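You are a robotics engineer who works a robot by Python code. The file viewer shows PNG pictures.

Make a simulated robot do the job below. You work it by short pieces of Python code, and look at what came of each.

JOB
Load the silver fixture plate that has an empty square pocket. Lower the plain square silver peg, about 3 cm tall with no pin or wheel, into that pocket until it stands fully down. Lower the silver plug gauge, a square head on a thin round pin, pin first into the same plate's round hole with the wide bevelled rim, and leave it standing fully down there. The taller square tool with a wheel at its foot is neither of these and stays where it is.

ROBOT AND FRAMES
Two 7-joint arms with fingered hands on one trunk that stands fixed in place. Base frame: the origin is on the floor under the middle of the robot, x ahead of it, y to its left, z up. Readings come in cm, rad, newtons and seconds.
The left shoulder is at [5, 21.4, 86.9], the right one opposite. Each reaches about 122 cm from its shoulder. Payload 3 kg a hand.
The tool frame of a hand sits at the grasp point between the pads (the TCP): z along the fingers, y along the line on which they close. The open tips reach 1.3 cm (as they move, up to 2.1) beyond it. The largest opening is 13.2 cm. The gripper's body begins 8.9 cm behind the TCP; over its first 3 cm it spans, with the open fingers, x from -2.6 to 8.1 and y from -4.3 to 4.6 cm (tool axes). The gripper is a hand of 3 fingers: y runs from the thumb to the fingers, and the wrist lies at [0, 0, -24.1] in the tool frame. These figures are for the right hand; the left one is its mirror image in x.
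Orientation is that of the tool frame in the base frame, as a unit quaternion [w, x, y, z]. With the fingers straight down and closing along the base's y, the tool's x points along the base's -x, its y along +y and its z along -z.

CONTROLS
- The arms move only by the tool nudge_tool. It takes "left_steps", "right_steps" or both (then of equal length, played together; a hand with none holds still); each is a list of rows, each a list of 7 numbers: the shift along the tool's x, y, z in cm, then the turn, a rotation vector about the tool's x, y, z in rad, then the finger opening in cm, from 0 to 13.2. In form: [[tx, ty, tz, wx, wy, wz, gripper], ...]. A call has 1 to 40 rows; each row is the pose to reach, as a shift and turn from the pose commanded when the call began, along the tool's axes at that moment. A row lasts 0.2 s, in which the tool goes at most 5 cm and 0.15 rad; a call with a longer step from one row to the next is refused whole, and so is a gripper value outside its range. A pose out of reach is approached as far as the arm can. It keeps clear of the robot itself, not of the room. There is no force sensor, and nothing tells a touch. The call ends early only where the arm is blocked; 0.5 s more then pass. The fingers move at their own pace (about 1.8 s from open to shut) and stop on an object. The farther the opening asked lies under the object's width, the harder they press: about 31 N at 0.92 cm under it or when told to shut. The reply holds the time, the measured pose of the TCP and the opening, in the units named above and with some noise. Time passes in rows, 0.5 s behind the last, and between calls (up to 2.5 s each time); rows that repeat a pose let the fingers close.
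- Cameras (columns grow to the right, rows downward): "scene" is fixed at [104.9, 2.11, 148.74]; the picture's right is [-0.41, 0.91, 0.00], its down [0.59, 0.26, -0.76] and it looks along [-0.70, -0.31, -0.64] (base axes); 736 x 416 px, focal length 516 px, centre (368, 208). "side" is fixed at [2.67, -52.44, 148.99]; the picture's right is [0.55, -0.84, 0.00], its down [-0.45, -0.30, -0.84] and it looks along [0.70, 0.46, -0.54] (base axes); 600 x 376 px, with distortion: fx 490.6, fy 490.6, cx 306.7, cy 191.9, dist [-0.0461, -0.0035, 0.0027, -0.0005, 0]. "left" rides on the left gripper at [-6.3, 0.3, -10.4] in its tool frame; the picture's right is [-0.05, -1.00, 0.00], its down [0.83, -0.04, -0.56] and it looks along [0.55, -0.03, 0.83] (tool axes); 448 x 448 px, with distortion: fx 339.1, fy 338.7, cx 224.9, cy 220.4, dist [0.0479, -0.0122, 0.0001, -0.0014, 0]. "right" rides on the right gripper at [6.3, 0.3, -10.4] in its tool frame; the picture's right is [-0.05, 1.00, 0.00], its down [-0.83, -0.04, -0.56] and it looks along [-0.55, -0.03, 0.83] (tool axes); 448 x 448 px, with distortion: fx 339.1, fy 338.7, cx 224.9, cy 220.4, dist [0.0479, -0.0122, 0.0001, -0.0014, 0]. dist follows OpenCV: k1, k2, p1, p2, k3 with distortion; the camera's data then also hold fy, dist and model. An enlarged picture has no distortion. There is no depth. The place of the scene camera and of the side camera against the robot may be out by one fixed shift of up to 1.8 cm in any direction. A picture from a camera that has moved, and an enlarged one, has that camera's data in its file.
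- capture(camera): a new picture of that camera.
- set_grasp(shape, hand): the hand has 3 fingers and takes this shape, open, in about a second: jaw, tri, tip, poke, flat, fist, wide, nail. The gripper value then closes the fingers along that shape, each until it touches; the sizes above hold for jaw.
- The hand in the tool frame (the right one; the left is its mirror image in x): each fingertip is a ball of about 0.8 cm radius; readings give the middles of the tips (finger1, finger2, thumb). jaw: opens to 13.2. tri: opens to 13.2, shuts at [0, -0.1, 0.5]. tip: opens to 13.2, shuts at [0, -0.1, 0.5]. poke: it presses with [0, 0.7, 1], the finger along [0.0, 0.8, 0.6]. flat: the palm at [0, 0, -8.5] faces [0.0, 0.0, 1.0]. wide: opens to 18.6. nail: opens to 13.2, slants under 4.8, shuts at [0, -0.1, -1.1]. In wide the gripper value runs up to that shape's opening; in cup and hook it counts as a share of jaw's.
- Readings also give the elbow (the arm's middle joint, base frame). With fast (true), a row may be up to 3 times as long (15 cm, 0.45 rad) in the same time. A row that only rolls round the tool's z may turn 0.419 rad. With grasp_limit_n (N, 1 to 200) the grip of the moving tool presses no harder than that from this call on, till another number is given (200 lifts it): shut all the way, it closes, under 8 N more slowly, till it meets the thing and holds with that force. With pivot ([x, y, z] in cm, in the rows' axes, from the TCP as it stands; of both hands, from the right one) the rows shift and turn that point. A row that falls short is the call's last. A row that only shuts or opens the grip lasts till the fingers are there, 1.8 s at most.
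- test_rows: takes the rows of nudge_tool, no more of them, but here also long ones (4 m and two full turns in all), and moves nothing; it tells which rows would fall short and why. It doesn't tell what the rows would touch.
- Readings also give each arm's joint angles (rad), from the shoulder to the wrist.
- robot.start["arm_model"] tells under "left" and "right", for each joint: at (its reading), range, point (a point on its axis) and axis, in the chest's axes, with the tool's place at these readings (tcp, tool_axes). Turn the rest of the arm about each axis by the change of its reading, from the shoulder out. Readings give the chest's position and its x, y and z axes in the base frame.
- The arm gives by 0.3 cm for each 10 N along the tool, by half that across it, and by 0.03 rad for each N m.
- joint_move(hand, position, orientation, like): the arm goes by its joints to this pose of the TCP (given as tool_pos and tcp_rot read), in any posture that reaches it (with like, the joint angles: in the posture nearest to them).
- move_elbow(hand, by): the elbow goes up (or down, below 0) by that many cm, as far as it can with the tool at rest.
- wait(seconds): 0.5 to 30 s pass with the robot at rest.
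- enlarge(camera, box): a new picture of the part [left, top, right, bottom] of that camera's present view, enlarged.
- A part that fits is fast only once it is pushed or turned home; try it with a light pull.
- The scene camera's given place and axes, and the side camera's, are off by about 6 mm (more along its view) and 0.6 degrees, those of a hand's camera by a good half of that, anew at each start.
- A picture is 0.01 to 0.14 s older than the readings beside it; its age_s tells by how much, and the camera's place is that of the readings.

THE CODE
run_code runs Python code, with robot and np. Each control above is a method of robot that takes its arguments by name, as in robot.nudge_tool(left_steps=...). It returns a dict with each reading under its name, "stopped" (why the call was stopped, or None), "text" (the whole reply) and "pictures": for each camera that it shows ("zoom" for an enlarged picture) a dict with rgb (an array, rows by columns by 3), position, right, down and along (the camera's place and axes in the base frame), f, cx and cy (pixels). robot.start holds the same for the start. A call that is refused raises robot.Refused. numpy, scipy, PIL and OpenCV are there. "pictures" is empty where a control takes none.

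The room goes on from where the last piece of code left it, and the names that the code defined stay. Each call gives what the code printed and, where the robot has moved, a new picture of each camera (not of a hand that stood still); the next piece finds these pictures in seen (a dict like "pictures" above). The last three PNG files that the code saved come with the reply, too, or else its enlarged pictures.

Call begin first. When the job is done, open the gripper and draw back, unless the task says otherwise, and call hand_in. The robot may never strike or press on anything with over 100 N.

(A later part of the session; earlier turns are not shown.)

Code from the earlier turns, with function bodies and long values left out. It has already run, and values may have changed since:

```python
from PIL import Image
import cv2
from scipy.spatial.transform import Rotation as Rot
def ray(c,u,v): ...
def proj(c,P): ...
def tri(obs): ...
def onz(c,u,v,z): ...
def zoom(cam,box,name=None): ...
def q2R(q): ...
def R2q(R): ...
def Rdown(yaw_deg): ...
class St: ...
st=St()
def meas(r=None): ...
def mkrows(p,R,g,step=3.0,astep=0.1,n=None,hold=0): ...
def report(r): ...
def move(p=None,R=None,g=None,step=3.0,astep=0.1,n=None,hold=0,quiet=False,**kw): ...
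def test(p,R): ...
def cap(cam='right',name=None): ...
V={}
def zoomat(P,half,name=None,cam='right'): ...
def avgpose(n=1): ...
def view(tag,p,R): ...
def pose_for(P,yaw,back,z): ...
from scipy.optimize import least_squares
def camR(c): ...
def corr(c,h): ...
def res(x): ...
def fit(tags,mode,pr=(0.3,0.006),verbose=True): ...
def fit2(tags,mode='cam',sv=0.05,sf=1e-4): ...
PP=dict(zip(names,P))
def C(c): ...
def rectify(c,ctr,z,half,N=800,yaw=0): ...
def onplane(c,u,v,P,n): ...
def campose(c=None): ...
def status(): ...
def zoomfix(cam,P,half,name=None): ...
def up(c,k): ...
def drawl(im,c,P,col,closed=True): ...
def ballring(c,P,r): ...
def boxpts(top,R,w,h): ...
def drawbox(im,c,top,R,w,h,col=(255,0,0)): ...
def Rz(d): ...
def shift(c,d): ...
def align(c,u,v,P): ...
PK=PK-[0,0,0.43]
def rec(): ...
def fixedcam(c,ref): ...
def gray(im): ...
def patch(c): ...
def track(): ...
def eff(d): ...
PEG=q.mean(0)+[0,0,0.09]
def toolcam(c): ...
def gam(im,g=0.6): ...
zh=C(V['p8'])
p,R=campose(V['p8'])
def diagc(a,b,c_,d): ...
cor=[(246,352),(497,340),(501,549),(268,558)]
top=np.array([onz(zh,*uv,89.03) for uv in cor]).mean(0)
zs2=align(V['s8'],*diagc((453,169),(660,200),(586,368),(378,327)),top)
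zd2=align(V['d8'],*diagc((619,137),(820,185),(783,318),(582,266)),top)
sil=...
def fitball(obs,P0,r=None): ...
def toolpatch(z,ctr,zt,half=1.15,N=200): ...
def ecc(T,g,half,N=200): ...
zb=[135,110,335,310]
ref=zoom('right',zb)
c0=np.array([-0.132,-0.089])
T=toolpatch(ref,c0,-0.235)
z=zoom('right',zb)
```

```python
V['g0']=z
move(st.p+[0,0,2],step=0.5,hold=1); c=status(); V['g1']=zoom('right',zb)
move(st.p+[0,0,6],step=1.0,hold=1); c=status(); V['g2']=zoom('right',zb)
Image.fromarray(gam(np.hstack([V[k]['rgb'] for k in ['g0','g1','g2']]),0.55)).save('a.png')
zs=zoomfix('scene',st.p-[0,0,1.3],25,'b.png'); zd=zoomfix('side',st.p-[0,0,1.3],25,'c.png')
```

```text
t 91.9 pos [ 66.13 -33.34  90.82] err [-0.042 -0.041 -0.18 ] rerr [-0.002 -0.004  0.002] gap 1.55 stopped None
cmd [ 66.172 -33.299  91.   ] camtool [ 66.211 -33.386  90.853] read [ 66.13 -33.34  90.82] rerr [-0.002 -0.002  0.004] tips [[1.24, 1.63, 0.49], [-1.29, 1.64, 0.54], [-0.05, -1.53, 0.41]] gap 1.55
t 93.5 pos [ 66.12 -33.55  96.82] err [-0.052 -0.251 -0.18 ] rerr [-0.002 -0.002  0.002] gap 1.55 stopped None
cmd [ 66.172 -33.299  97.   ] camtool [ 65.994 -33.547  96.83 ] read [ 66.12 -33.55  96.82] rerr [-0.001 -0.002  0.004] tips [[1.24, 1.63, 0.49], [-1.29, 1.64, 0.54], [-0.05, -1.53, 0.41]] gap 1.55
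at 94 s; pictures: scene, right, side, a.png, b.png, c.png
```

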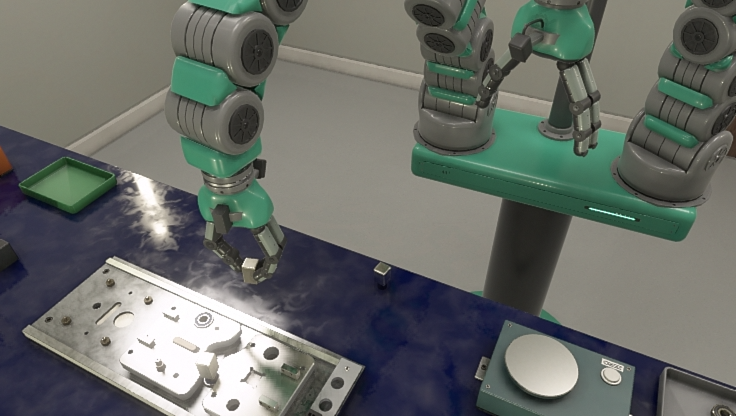

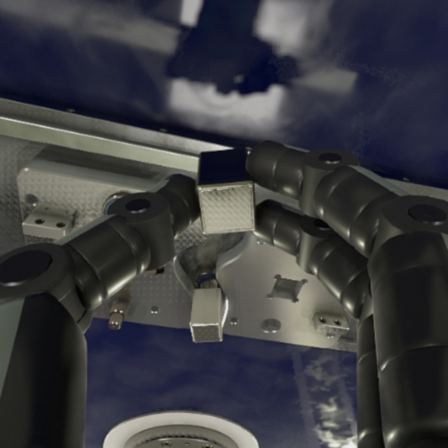

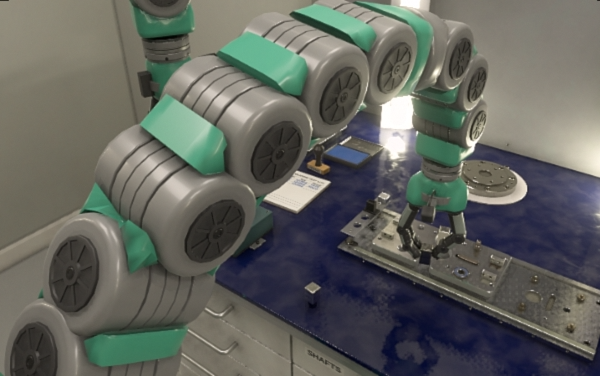

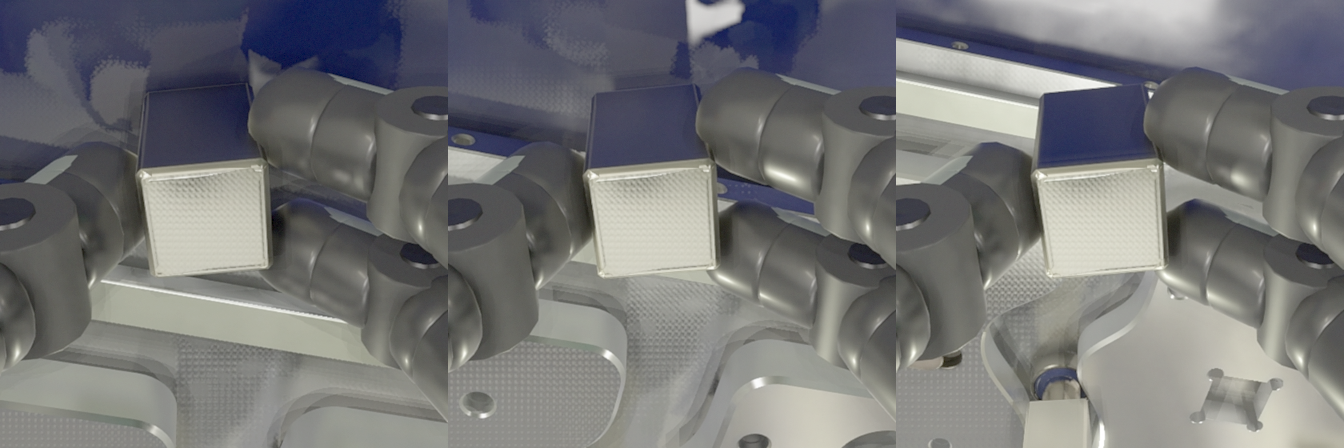

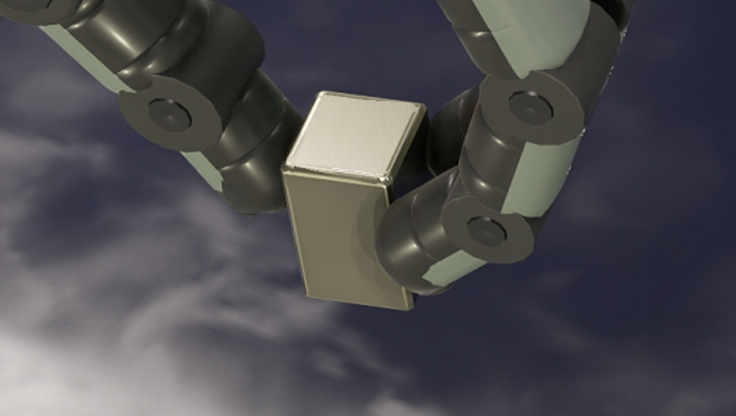

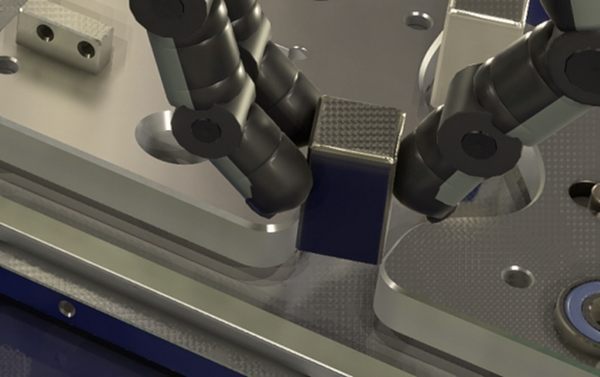

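```python
move([72,-27,98],Rdown(-40),step=2,astep=0.08)
move([77.1,-26.9,96],Rdown(-92.6),step=2,astep=0.08,hold=1); c=status()
V['g3']=zoom('right',[165,135,285,255])
Image.fromarray(gam(up(V['g3'],2)['rgb'],0.7)).save('a.png')
zs=zoomfix('scene',st.p-[0,0,2.3],40,'b.png'); zd=zoomfix('side',st.p-[0,0,2.3],35,'c.png')
```

```text
t 96.3 pos [ 71.76 -26.7   97.81] err [-0.24  0.3  -0.19] rerr [ 0.001 -0.003  0.002] gap 1.34 stopped None
t 99.2 pos [ 77.01 -26.91  95.86] err [-0.09 -0.01 -0.14] rerr [ 0.001 -0.001  0.   ] gap 1.39 stopped None
cmd [ 77.1 -26.9  96. ] camtool [ 76.97  -26.957  95.793] read [ 77.01 -26.91  95.86] rerr [ 0.002 -0.005  0.003] tips [[1.25, 1.59, 0.55], [-1.16, 1.65, 0.54], [-0.02, -1.55, 0.51]] gap 1.39
at 99 s; pictures: scene, right, side, a.png, b.png, c.png
```

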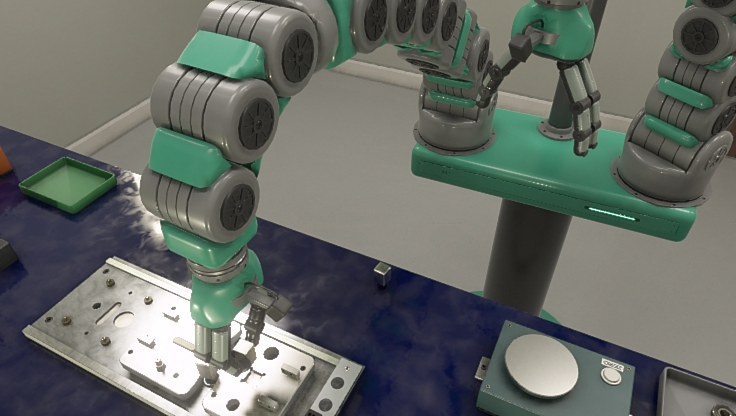

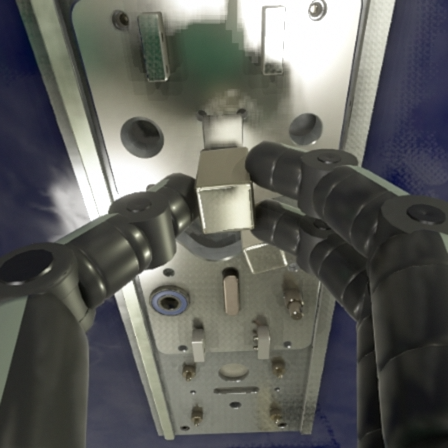

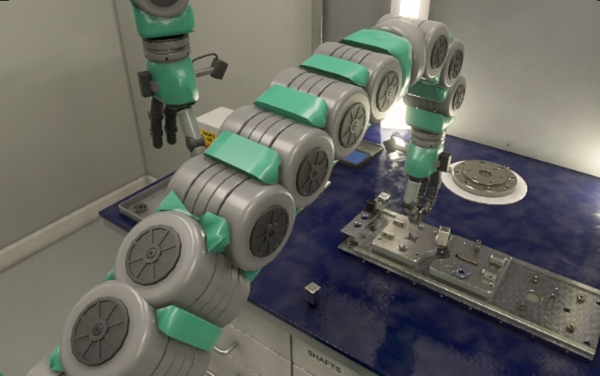

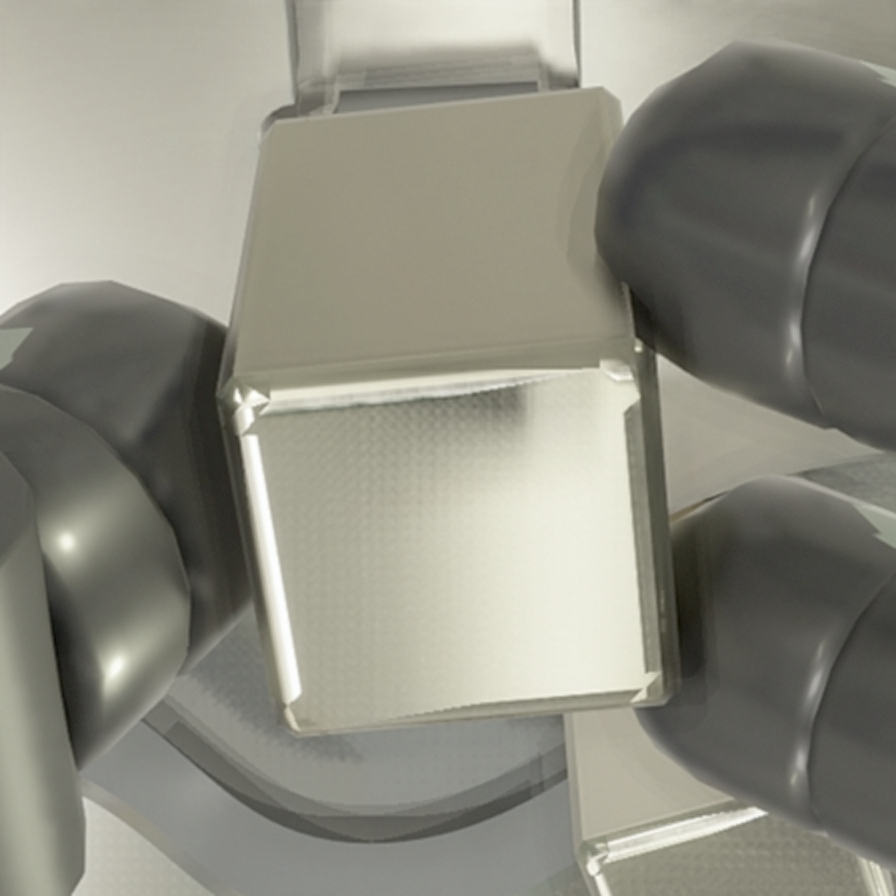

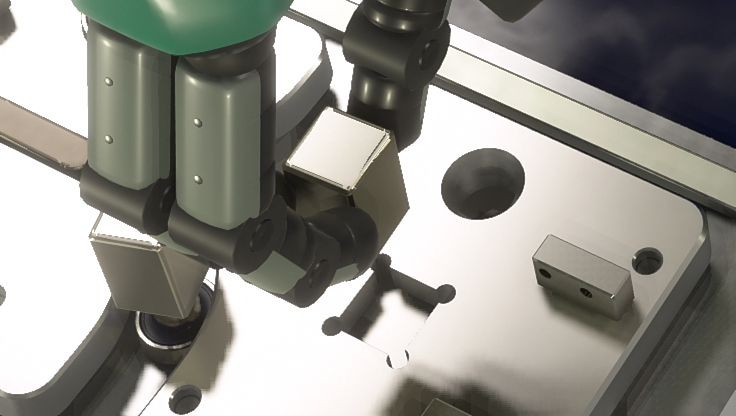

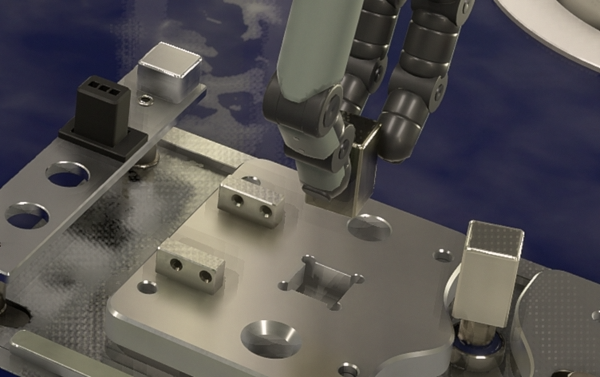

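```python
def pegpts(w,c,h):
    return np.array([[w,-(w-c),h-c],[w,w-c,h-c],[w,-(w-c),c],[w,w-c,c],[-w,-(w-c),c],[-w,w-c,c],[w-c,-w,c],[-(w-c),-w,c],[w-c,w,c],[-(w-c),w,c]])
uv7=np.array([(240,129),(564,113),(197,398),(593,379),(238,744),(598,731),(180,415),(218,733),(611,397),(617,720)],float)
c7=toolcam(up(V['p7'],2))
def f(x):
    P=pegpts(*x[6:9])@Rot.from_rotvec(x[3:6]).as_matrix().T+x[:3]
    return np.r_[(proj(c7,P)-uv7).ravel(),(x[2]+0.32)*100,(x[3:5]-[0.0,0.003])*1000]
s=least_squares(f,[0,0,-0.3,0,0,0,0.96,0.08,3.1]); print(s.x,s.fun.round(1)); DIM=s.x[6:9]
def fitpeg(c,uv,x0=None,idx=None):
    M=pegpts(*DIM); idx=range(len(uv)) if idx is None else idx; M=M[list(idx)]
    s=least_squares(lambda x:(proj(c,M@Rot.from_rotvec(x[3:]).as_matrix().T+x[:3])-np.array(uv,float)).ravel(),np.r_[0,0,-0.3,0,0,0] if x0 is None else x0)
    print('peg',s.x[:3],'deg',np.degrees(s.x[3:]),'res',s.fun.round(1)); return s.x
fitpeg(c7,uv7)
xg=fitpeg(toolcam(up(V['g3'],2)),[(273,120),(603,86),(236,373),(637,340),(298,736),(663,704),(220,392),(282,725),(657,357),(680,690)])
r=robot.wait(seconds=3); st.last=r; print(r['right_fingertips'],r['right_finger_gap'])
V['g4']=zoom('right',[165,135,285,255])
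a=gray(V['g3']['rgb']);b=gray(V['g4']['rgb'])
Image.fromarray(np.stack([a,b,b],-1).astype(np.uint8)).resize((896,896)).save('a.png')
```

```text
[-0.136 -0.085 -0.32  -0.     0.003  0.004  0.945  0.082  3.113] [-0.3 -0.6  0.4  0.5 -0.5  0.   0.1  1.9 -0.9  1.7  0.8  0.2 -0.2  0.3
  0.3 -0.4  1.2 -0.3 -1.1 -3.4  0.  -0.3 -0.5]
peg [-0.135 -0.085 -0.322] deg [-0.047  0.083  0.21 ] res [-0.1 -0.3  0.7  0.9 -0.6 -0.2  0.   1.7 -0.9  1.8  0.9  0.3 -0.3  0.1
  0.3 -0.4  1.1 -0.6 -1.1 -3.3]
peg [ 0.065  0.162 -0.444] deg [-0.15  -1.213 -3.092] res [ 2.3  0.1 -0.4  1.3  0.   3.9  1.3 -1.1 -1.6 -0.5  1.2 -0.2  0.   3.6
 -5.4 -2.2  1.7 -2.7  0.8 -2.2]
[[1.25, 1.59, 0.55], [-1.16, 1.65, 0.54], [-0.02, -1.55, 0.51]] 1.39
at 102 s; pictures: scene, side, a.png
```

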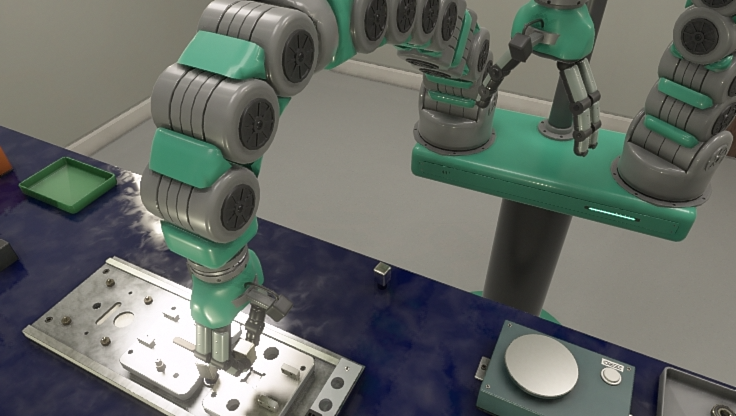

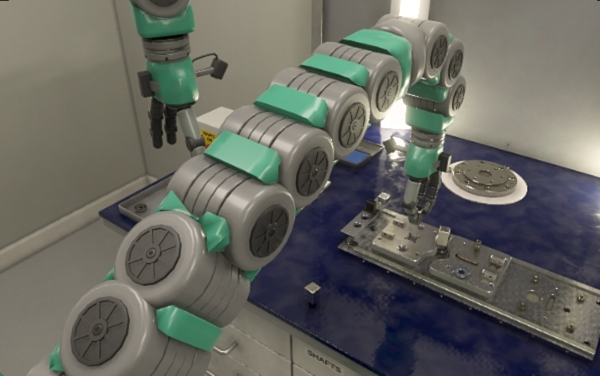

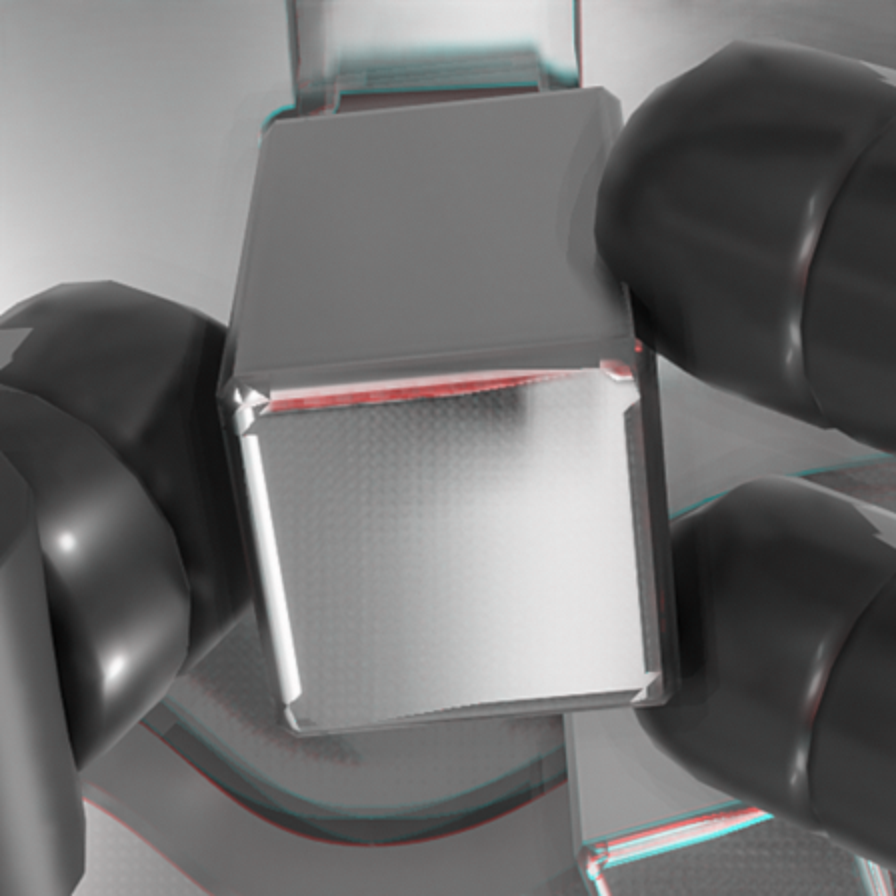

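```python
Rp=Rot.from_rotvec(xg[3:]*[1,0.8,1]).as_matrix(); bot=xg[:3]+Rot.from_rotvec(xg[3:]).as_matrix()@[0,0,DIM[2]]; print(bot)
Rt=Rdown(-92.6)@Rp.T
tgt=PK+[0,0,0.8]-Rt@bot+[0.05,0,0.15]; print(tgt)
move(tgt+[0,0,2],Rt,step=1,hold=1)
move(tgt,step=0.5,hold=1); c=status()
robot.wait(seconds=1)
V['i1']=up(zoom('right',[90,30,360,300]),2.4)
Image.fromarray(V['i1']['rgb']).save('a.png')
zs=zoomfix('scene',PK+[0,0,1],25,'b.png'); zd=zoomfix('side',PK+[0,0,1],25,'c.png')
```

```text
[-0.001  0.171  2.668]
[ 77.026 -26.929  92.677]
t 103.0 pos [ 76.64 -27.02  94.52] err [-0.386 -0.091 -0.157] rerr [0.    0.003 0.003] gap 1.39 stopped None
t 104.1 pos [ 76.88 -26.99  92.52] err [-0.146 -0.061 -0.157] rerr [0.    0.003 0.003] gap 1.39 stopped None
cmd [ 77.026 -26.929  92.677] camtool [ 77.058 -27.003  92.569] read [ 76.88 -26.99  92.52] rerr [-0.     0.003  0.002] tips [[1.25, 1.59, 0.55], [-1.16, 1.65, 0.54], [-0.02, -1.55, 0.51]] gap 1.39
at 105 s; pictures: scene, right, side, a.png, b.png, c.png
```

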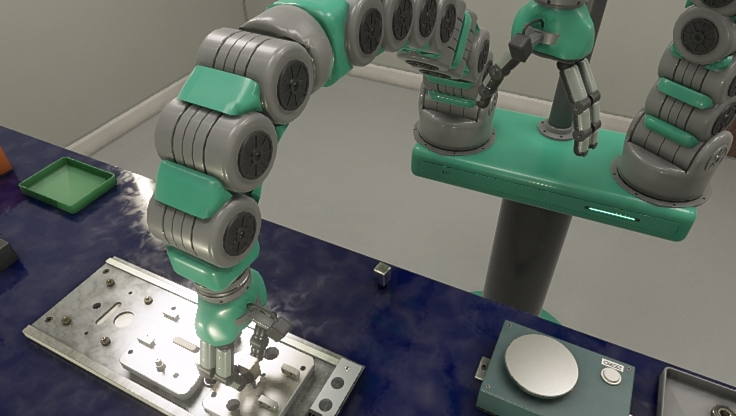

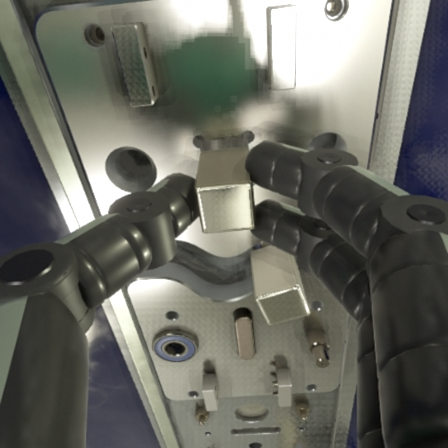

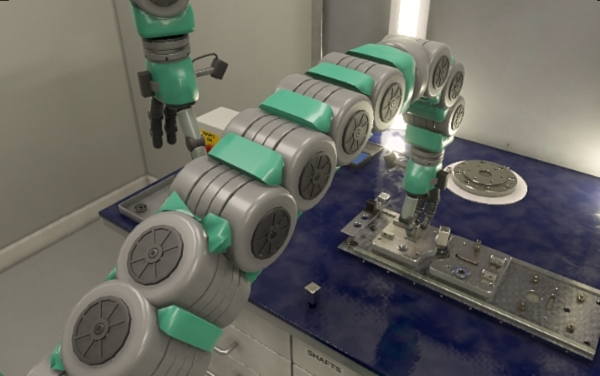

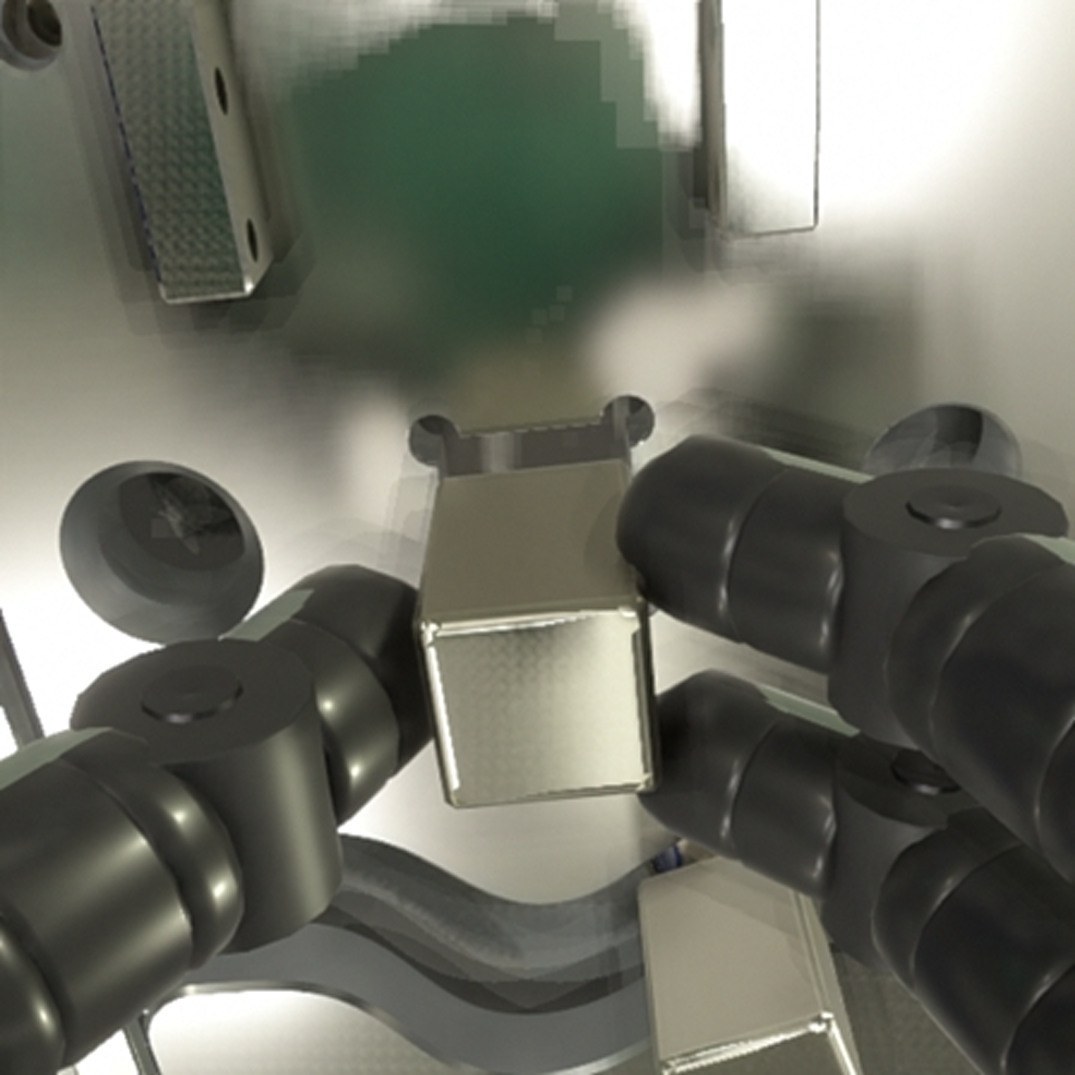

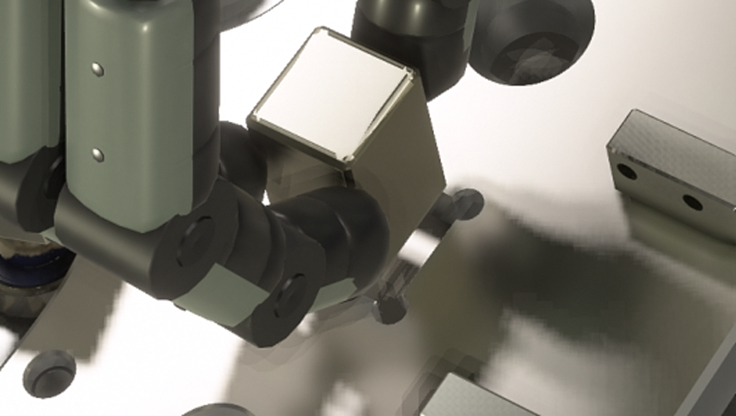

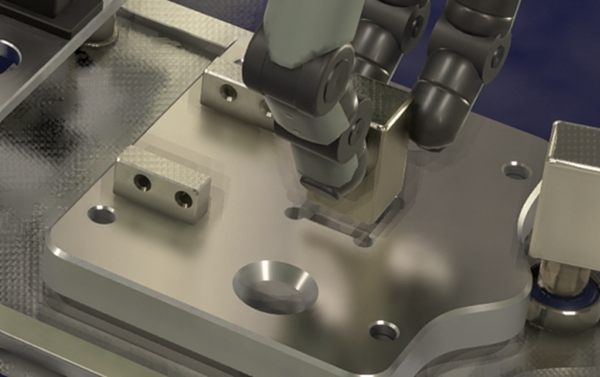

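```python
def platefit(c,pts,circ={}):
    # c: picture (world pose as reported); solves true camera shift and yaw so that plate features match
    cc=C(c); o=np.array(cc['position'])
    def mk(x):
        d=dict(cc); Q=Rz(x[3]); d['position']=PK+Q@(o-PK)+x[:3]
        for k in ['right','down','along']: d[k]=Q@cc[k]
        return d
    def f(x):
        d=mk(x); out=[(onz(d,*uv,PK[2])-PP[k])[:2] for k,uv in pts.items()]
        for k,(r,uvs) in circ.items(): out.append([np.linalg.norm(onz(d,*uv,PK[2])-PP[k])-r for uv in uvs])
        out.append([x[2]*0.05,x[3]*0.02])
        return np.concatenate(out)
    s=least_squares(f,np.zeros(4)); print('shift',s.x,'res',s.fun)
    d=mk(s.x); tc=toolcam(c); Rw=camR(d)@camR(tc).T; pw=d['position']-Rw@tc['position']
    return pw,Rw,d
pw,Rw,d=platefit(V['i1'],dict(rNL=(434,440),rFL=(628,420),sNL=(28,35)),dict(bev=(1.085,[(60,540),(150,460),(263,565),(85,605),(230,492)]),pl=(0.77,[(950,403),(868,460),(1019,458)])))
b=pw+Rw@bot; print('bottom - pocket',b-PK, 'peg rot',np.degrees(Rot.from_matrix(Rw@Rot.from_rotvec(xg[3:]).as_matrix()@Rdown(-92.6).T).as_rotvec()))
im=V['i1']['rgb'].copy(); tc=toolcam(V['i1'])
drawl(im,tc,(pegpts(*DIM)@Rot.from_rotvec(xg[3:]).as_matrix().T+xg[:3])[[0,1,3,8,9,5,4,7,6,2]],(255,0,0))
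drawl(im,d,[PP[k] for k in ['rNL','rFL','rFR','rNR']],(0,255,0))
Image.fromarray(im[350:850,330:750]).resize((840,1000),Image.BICUBIC).save('a.png')
# cross-check with the fixed cameras
def chk(z,uvs,name):
    z=up(z,1.5); k,uv=uvs; z2=align(z,uv[0]*1.5+.25,uv[1]*1.5+.25,PP[k]); im=z['rgb'].copy()
    drawbox(im,z2,pw+Rw@(xg[:3]+[0,0,0.08]),-Rw@Rot.from_rotvec(xg[3:]).as_matrix(),2*DIM[0],DIM[2]-0.16)
    drawl(im,z2,[PP[k] for k in ['rNL','rFL','rFR','rNR']],(0,255,0)); Image.fromarray(im).save(name)
chk(zs,('rNL',(468,203)),'b.png'); chk(zd,('rNR',(363,241)),'c.png')
```

```text
shift [-0.12   0.019 -0.135 -0.336] res [-0.02  -0.006 -0.029 -0.018  0.05  -0.042  0.014  0.017 -0.019  0.026
  0.018  0.028  0.019  0.051 -0.007 -0.007]
bottom - pocket [-0.021 -0.056  0.736] peg rot [-0.249  0.101 -0.216]
at 105 s; pictures: a.png, b.png, c.png
```

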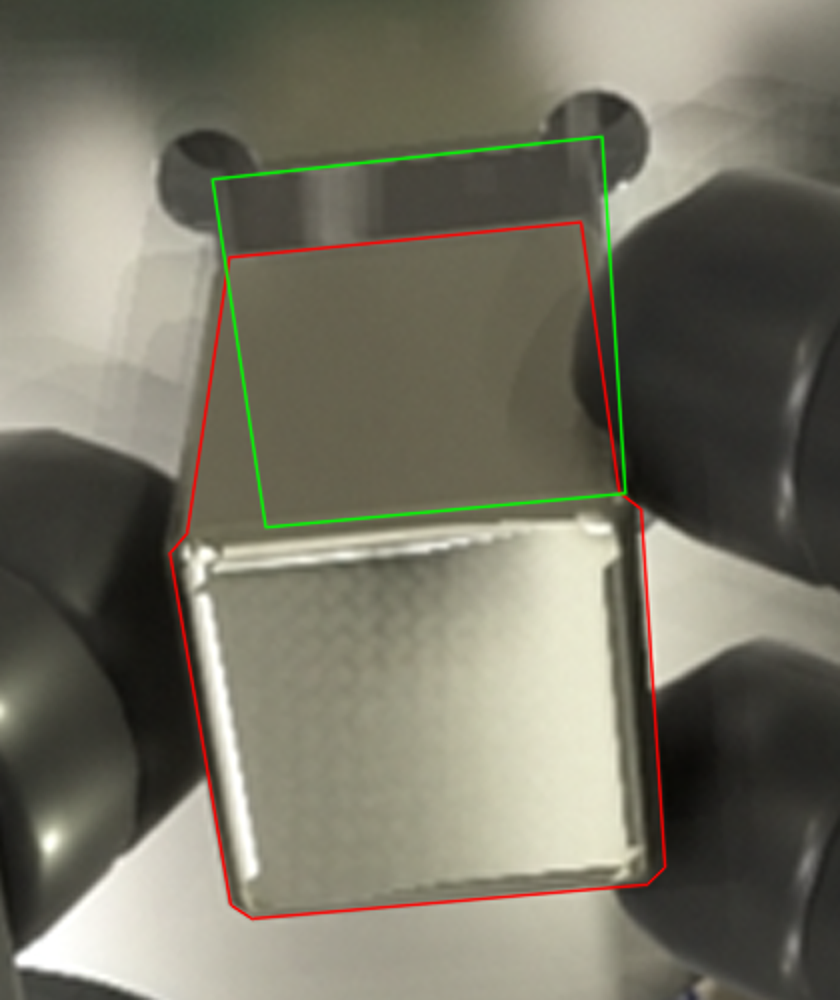

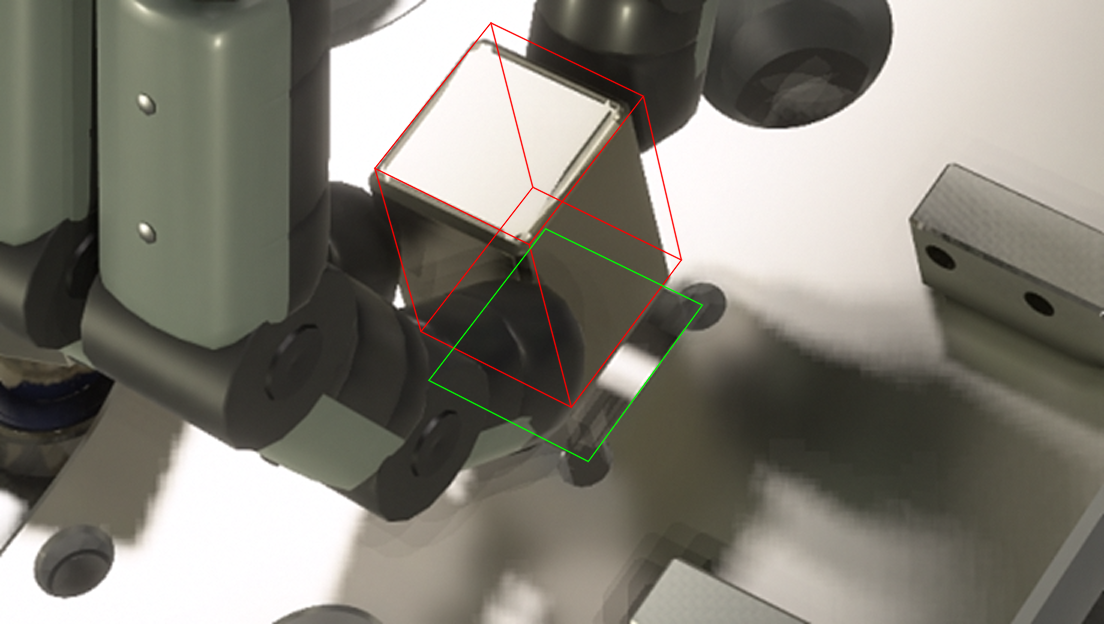

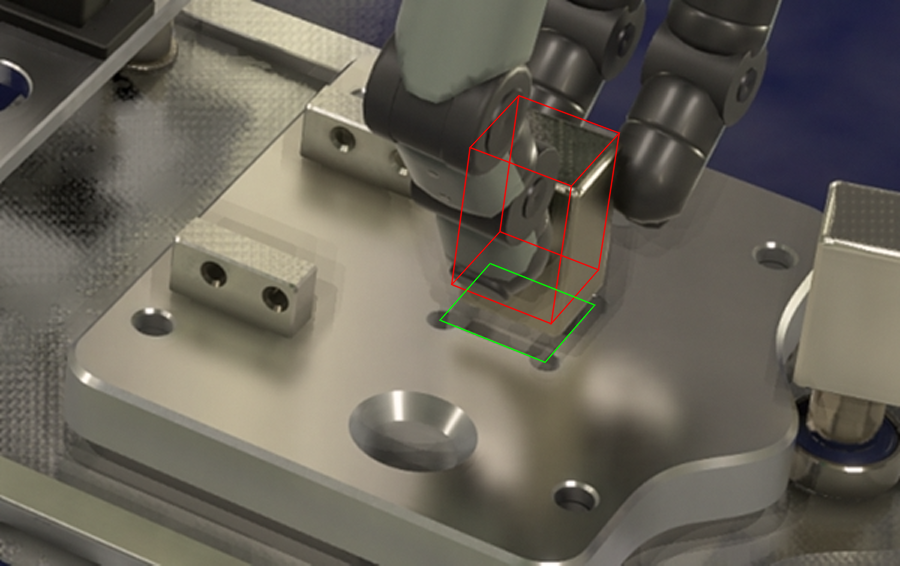

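```python
V['s9']=up(zoomfix('scene',PK+[0,0,1.3],19),1.6); V['d9']=up(zoomfix('side',PK+[0,0,1.0],19),2)
Image.fromarray(V['s9']['rgb']).save('b.png');Image.fromarray(gam(V['d9']['rgb'],0.8)).save('c.png')
V['h9']=up(zoom('right',[180,115,270,205]),2);Image.fromarray(gam(V['h9']['rgb'],0.8)).save('a.png')
```

```text
at 105 s; pictures: b.png, c.png, a.png
```

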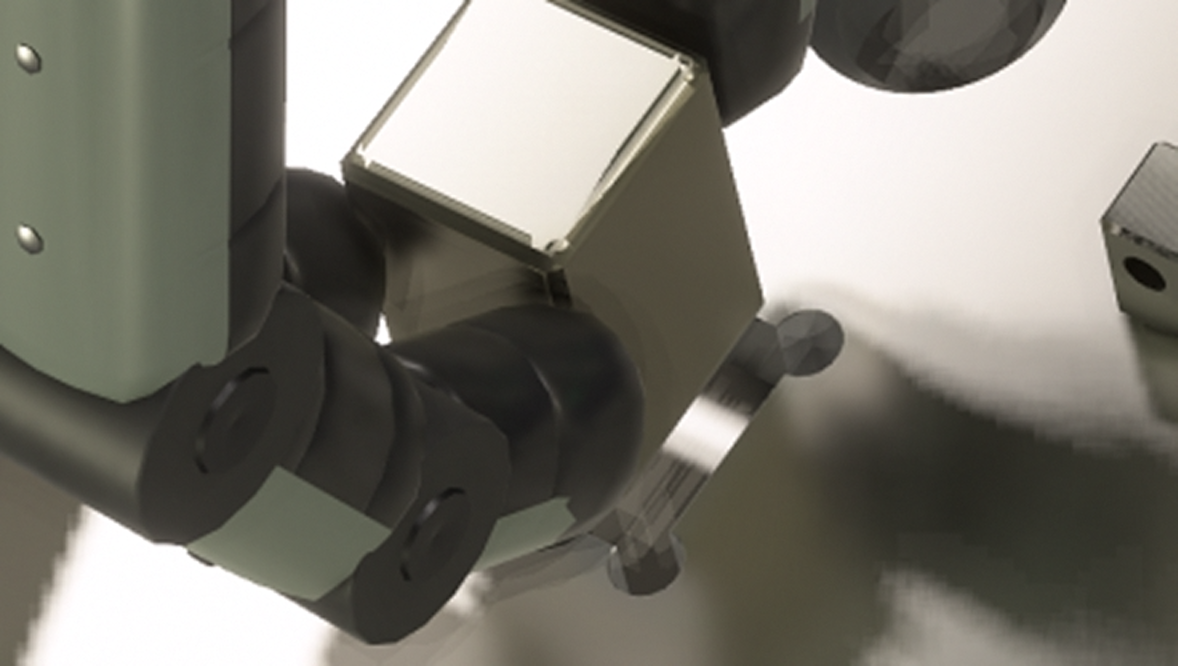

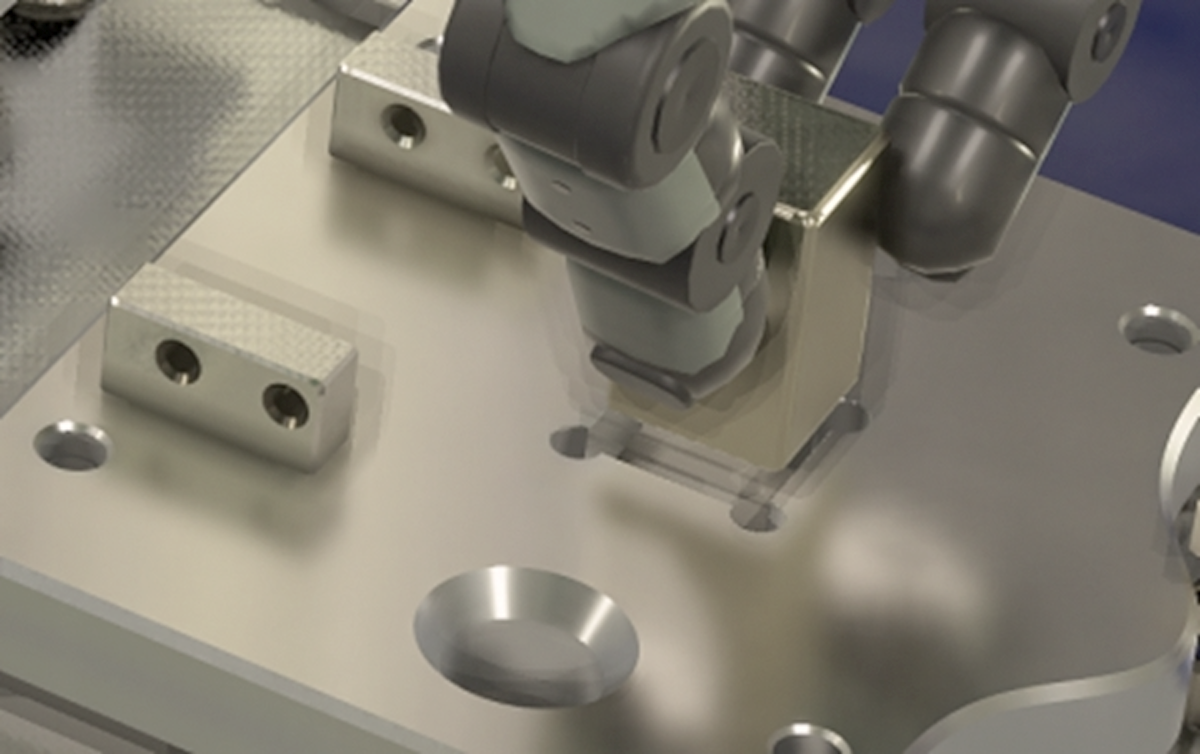

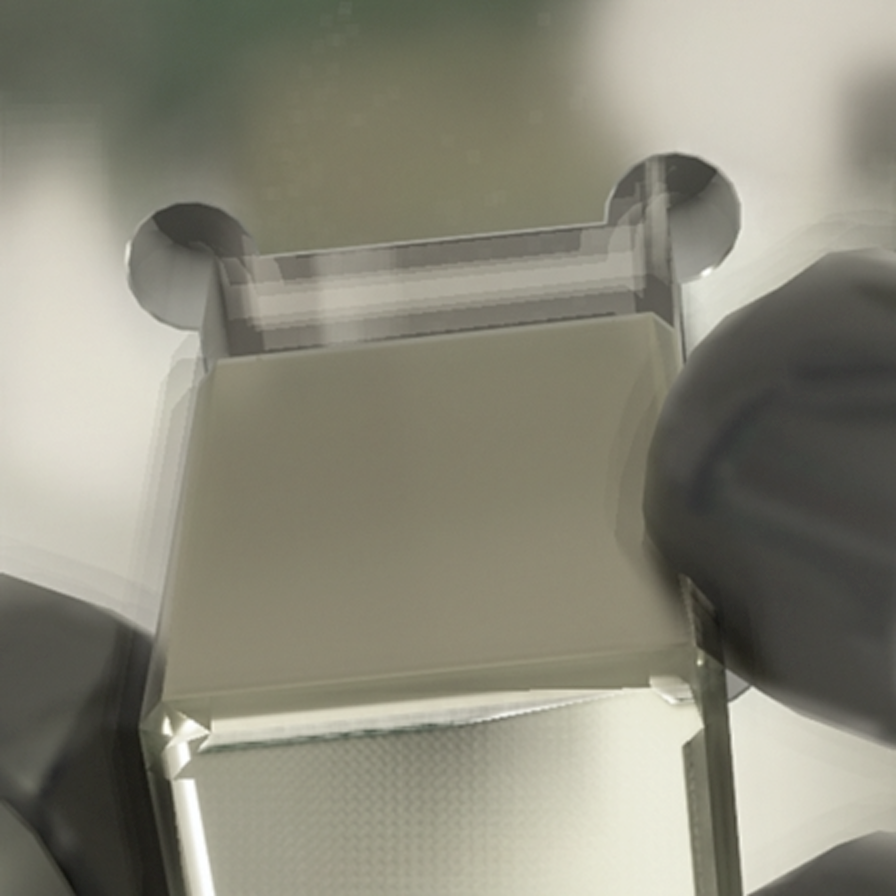

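```python
# idealised pocket corners
e1=Rz(-2.6)@[1,0,0]; e2=Rz(-2.6)@[0,1,0]
for k,(a,b) in dict(rNR=(-1,-1),rNL=(-1,1),rFR=(1,-1),rFL=(1,1)).items(): PP[k]=PK+1.003*(a*e1+b*e2)
def joint(obs,x0,dims=None):
    # obs: list of (cam, {plate feature:uv}, [(peg point fn, uv)], weight)
    n=len(obs)
    def f(x):
        Rw=Rot.from_rotvec(x[3:6]).as_matrix()@Rdown(-92.6); w,c,h=x[6:9]; out=[]
        for i,(cam,pf,pg,sg) in enumerate(obs):
            cs=shift(cam,x[9+3*i:12+3*i]); sc=np.linalg.norm(PK-cam['position'])/cam['f']
            out.append(((proj(cs,[PP[k] for k in pf])-np.array(list(pf.values())))*sc/sg).ravel())
            M=np.array([ptf(s,w,c,h) for s,_ in pg])-[0,0,h]
            out.append(((proj(cs,M@Rw.T+PK+x[:3])-np.array([uv for _,uv in pg]))*sc/sg).ravel())
            out.append(x[9+3*i:12+3*i]/(0.15 if i==0 else 1.5))
        out.append((x[6:9]-DIM)/[0.02,0.01,0.05]); out.append(x[3:6]/0.03)
        return np.concatenate(out)
    s=least_squares(f,np.r_[x0,0,0,0,DIM,np.zeros(3*n)])
    sd=np.sqrt(np.diag(np.linalg.inv(s.jac.T@s.jac)))
    print('bottom-pocket',s.x[:3],'sd',sd[:3],'rot deg',np.degrees(s.x[3:6]),'dims',s.x[6:9],'cost',s.cost,'maxres',np.abs(s.fun).max())
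    return s.x
def ptf(s,w,c,h): return eval(s,dict(w=w,c=c,h=h,v=w-c,m=w-c/2,b=h-c))
x=joint([(C(V['h9']),dict(rNL=(192,266),rFL=(674,217)),[('w,-v,b',(217,361)),('w,v,b',(654,313)),('w,-v,c',(163,700)),('w,v,c',(693,645))],0.012),
 (V['s9'],dict(rNL=(806,343),rFL=(646,563)),[('w,-v,b',(765,305)),('w,-v,c',(708,68)),('-v,w,c',(341,165)),('v,w,c',(543,272)),('w,v,c',(566,270))],0.025),
 (V['d9'],dict(rNL=(576,441),rNR=(757,515),rFR=(846,415),sNL=(72,446),sFR=(1156,329),bev=(526,636)),[('-m,-m,b',(781,470)),('-m,-m,c',(808,226)),('-w,v,b',(857,382)),('-w,v,c',(890,132)),('v,-w,b',(610,402))],0.03)],[0,0,0.6])
```

```text
bottom-pocket [-0.002 -0.162  0.477] sd [0.011 0.012 0.021] rot deg [-0.488 -0.12   0.538] dims [0.96  0.077 3.169] cost 15.271361608018283 maxres 1.750538038212972
at 105 s; pictures: none, as the robot has not moved
```

```python
move(st.p+[0,0.16,-0.2],n=1,hold=2)
def look3(tag):
    V['s'+tag]=up(zoomfix('scene',PK+[0,0,1.3],19),1.6); V['d'+tag]=up(zoomfix('side',PK+[0,0,1.0],19),2)
    Image.fromarray(V['s'+tag]['rgb']).save('b.png');Image.fromarray(gam(V['d'+tag]['rgb'],0.8)).save('c.png')
    V['h'+tag]=up(zoom('right',[180,115,270,205]),2);Image.fromarray(gam(V['h'+tag]['rgb'],0.8)).save('a.png')
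look3('10')
```

```text
t 105.8 pos [ 76.81 -26.95  92.39] err [-0.216 -0.181 -0.087] rerr [0.    0.003 0.003] gap 1.39 stopped None
at 106 s; pictures: scene, side, b.png, c.png, a.png
```

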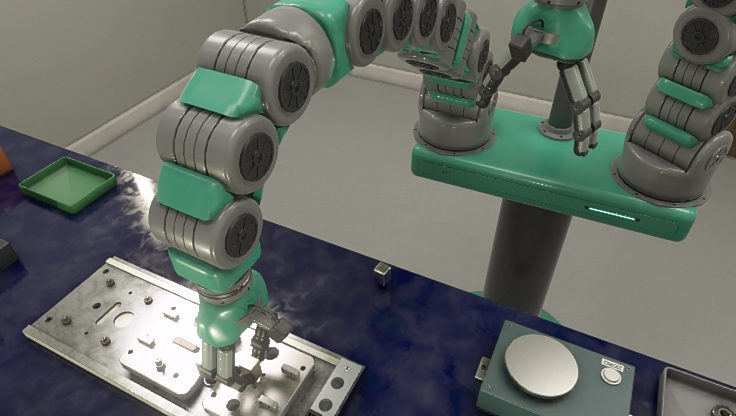

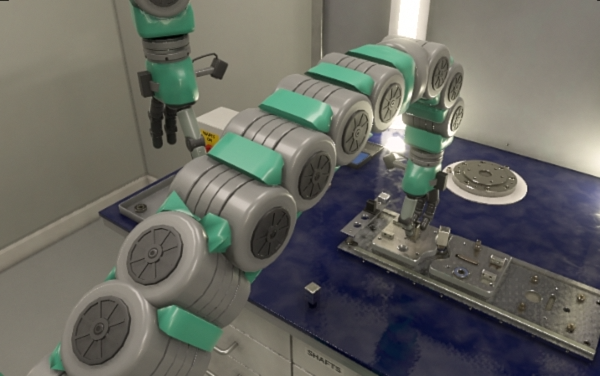

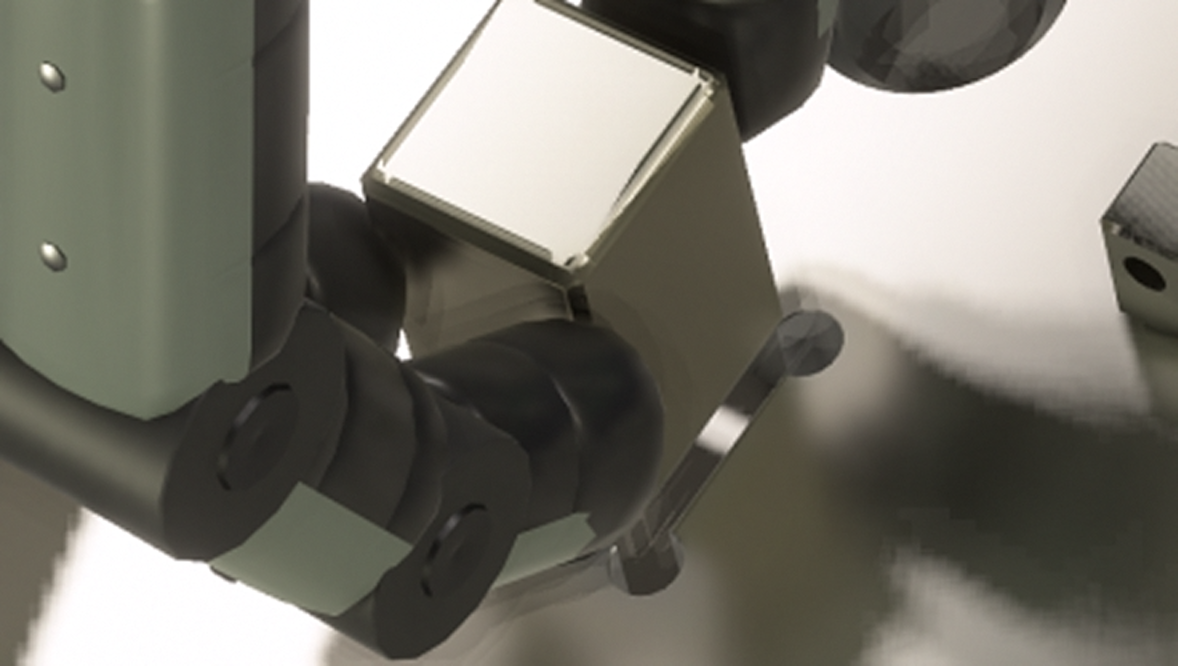

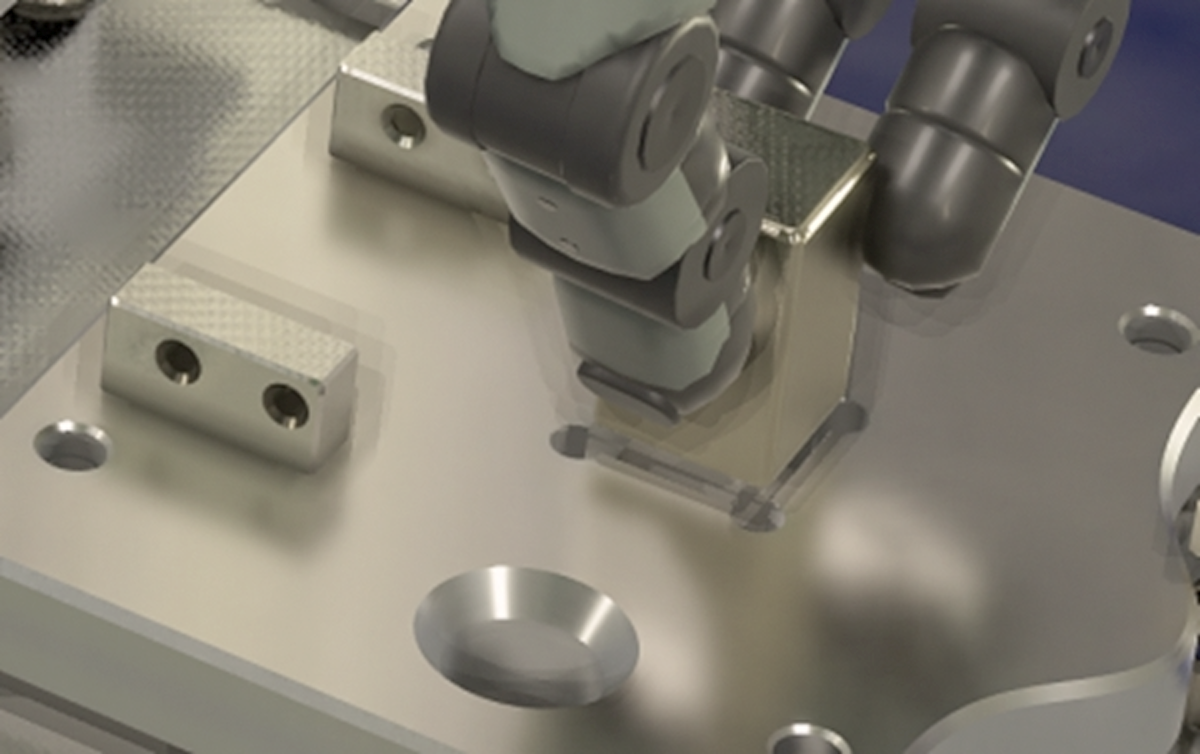

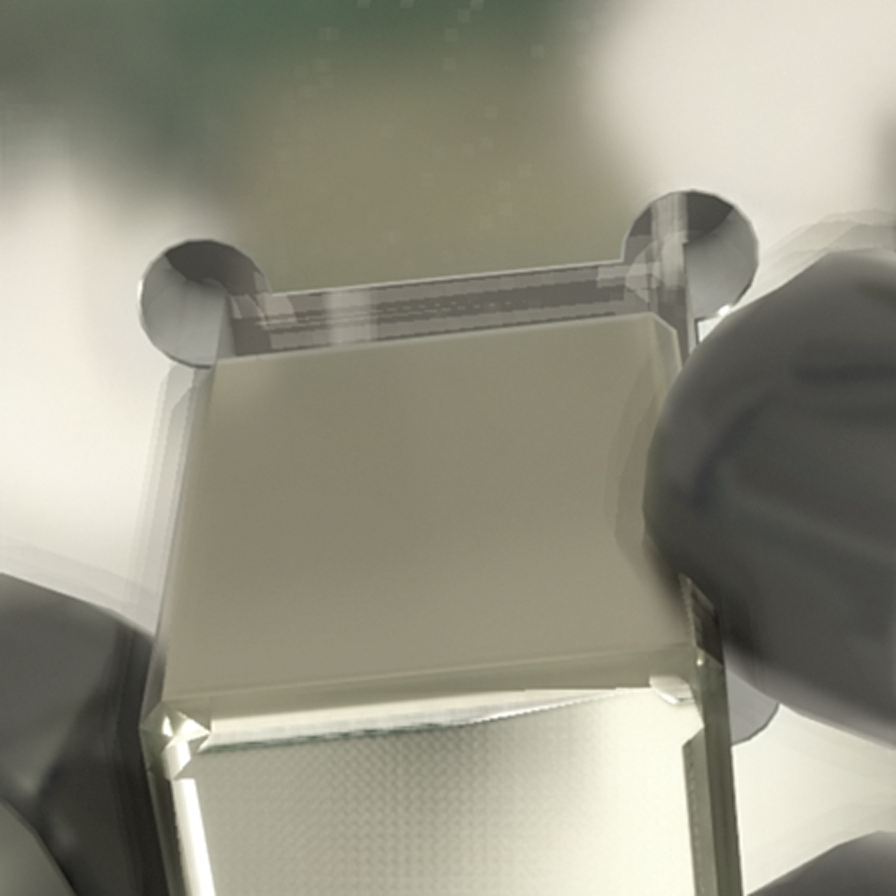

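```python
def tm(a,b,box,m=110):
    l,t,r,bb=box; A=cv2.GaussianBlur(gray(a),(0,0),2); B=cv2.GaussianBlur(gray(b),(0,0),2)
    gm=lambda X:np.sqrt(np.hypot(cv2.Sobel(X,cv2.CV_32F,1,0),cv2.Sobel(X,cv2.CV_32F,0,1)))
    A=gm(A);B=cv2.copyMakeBorder(gm(B),m,m,m,m,cv2.BORDER_REPLICATE)
    res=cv2.matchTemplate(B[t:bb+2*m,l:r+2*m],A[t:bb,l:r],cv2.TM_CCOEFF_NORMED); _,mx,_,(i,j)=cv2.minMaxLoc(res)
    return np.array([i-m,j-m],float),mx
X9=x[:3].copy()
def offs(tag,usehand=True):
    ds,m1=tm(V['s9']['rgb'],V['s'+tag]['rgb'],(345,30,700,270))
    dd,m2=tm(V['d9']['rgb'],V['d'+tag]['rgb'],(760,110,900,260))
    dh,m3=tm(V['h9']['rgb'],V['h'+tag]['rgb'],(110,140,750,262))
    Pt=PK+X9+[0,0,3]; Ph=PK+e2; ch=C(V['h9'])
    def f(d):
        o=[(proj(V['s9'],Pt+d)-proj(V['s9'],Pt))[0]-ds,(proj(V['d9'],Pt+d)-proj(V['d9'],Pt))[0]-dd]
        if usehand: o.append(((proj(ch,Ph-d)-proj(ch,Ph))[0]-dh)*0.5)
        return np.concatenate(o)
    s=least_squares(f,np.zeros(3)); print(ds,dd,dh,np.round([m1,m2,m3],2),'offset',X9+s.x,'res',s.fun.round(1)); return X9+s.x
o=offs('10')
```

```text
[20. 16.] [-13.  16.] [16. 38.] [0.98 0.94 0.8 ] offset [-0.053 -0.066  0.27 ] res [-0.2 -0.3 -0.5  0.2 -0.4  0. ]
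at 106 s; pictures: none, as the robot has not moved
```

```python
move(st.p+[-o[0]*0.9,-o[1]*0.9,-0.12],n=1,hold=2); look3('11'); o=offs('11')
if np.abs(o[:2]).max()<0.07:
    move(st.p+[-o[0]*0.7,-o[1]*0.7,-0.35],n=3,hold=2); look3('12'); o=offs('12',False)
```

```text
t 106.5 pos [ 76.9  -26.75  92.09] err [-0.174 -0.04  -0.267] rerr [0.    0.003 0.003] gap 1.39 stopped None
[39. 45.] [-30.  20.] [ 6. 95.] [0.98 0.92 0.56] offset [0.012 0.114 0.109] res [ 0.  -0.3  0.4  0.  -0.1  0.5]
at 107 s; pictures: scene, side, b.png, c.png, a.png
```

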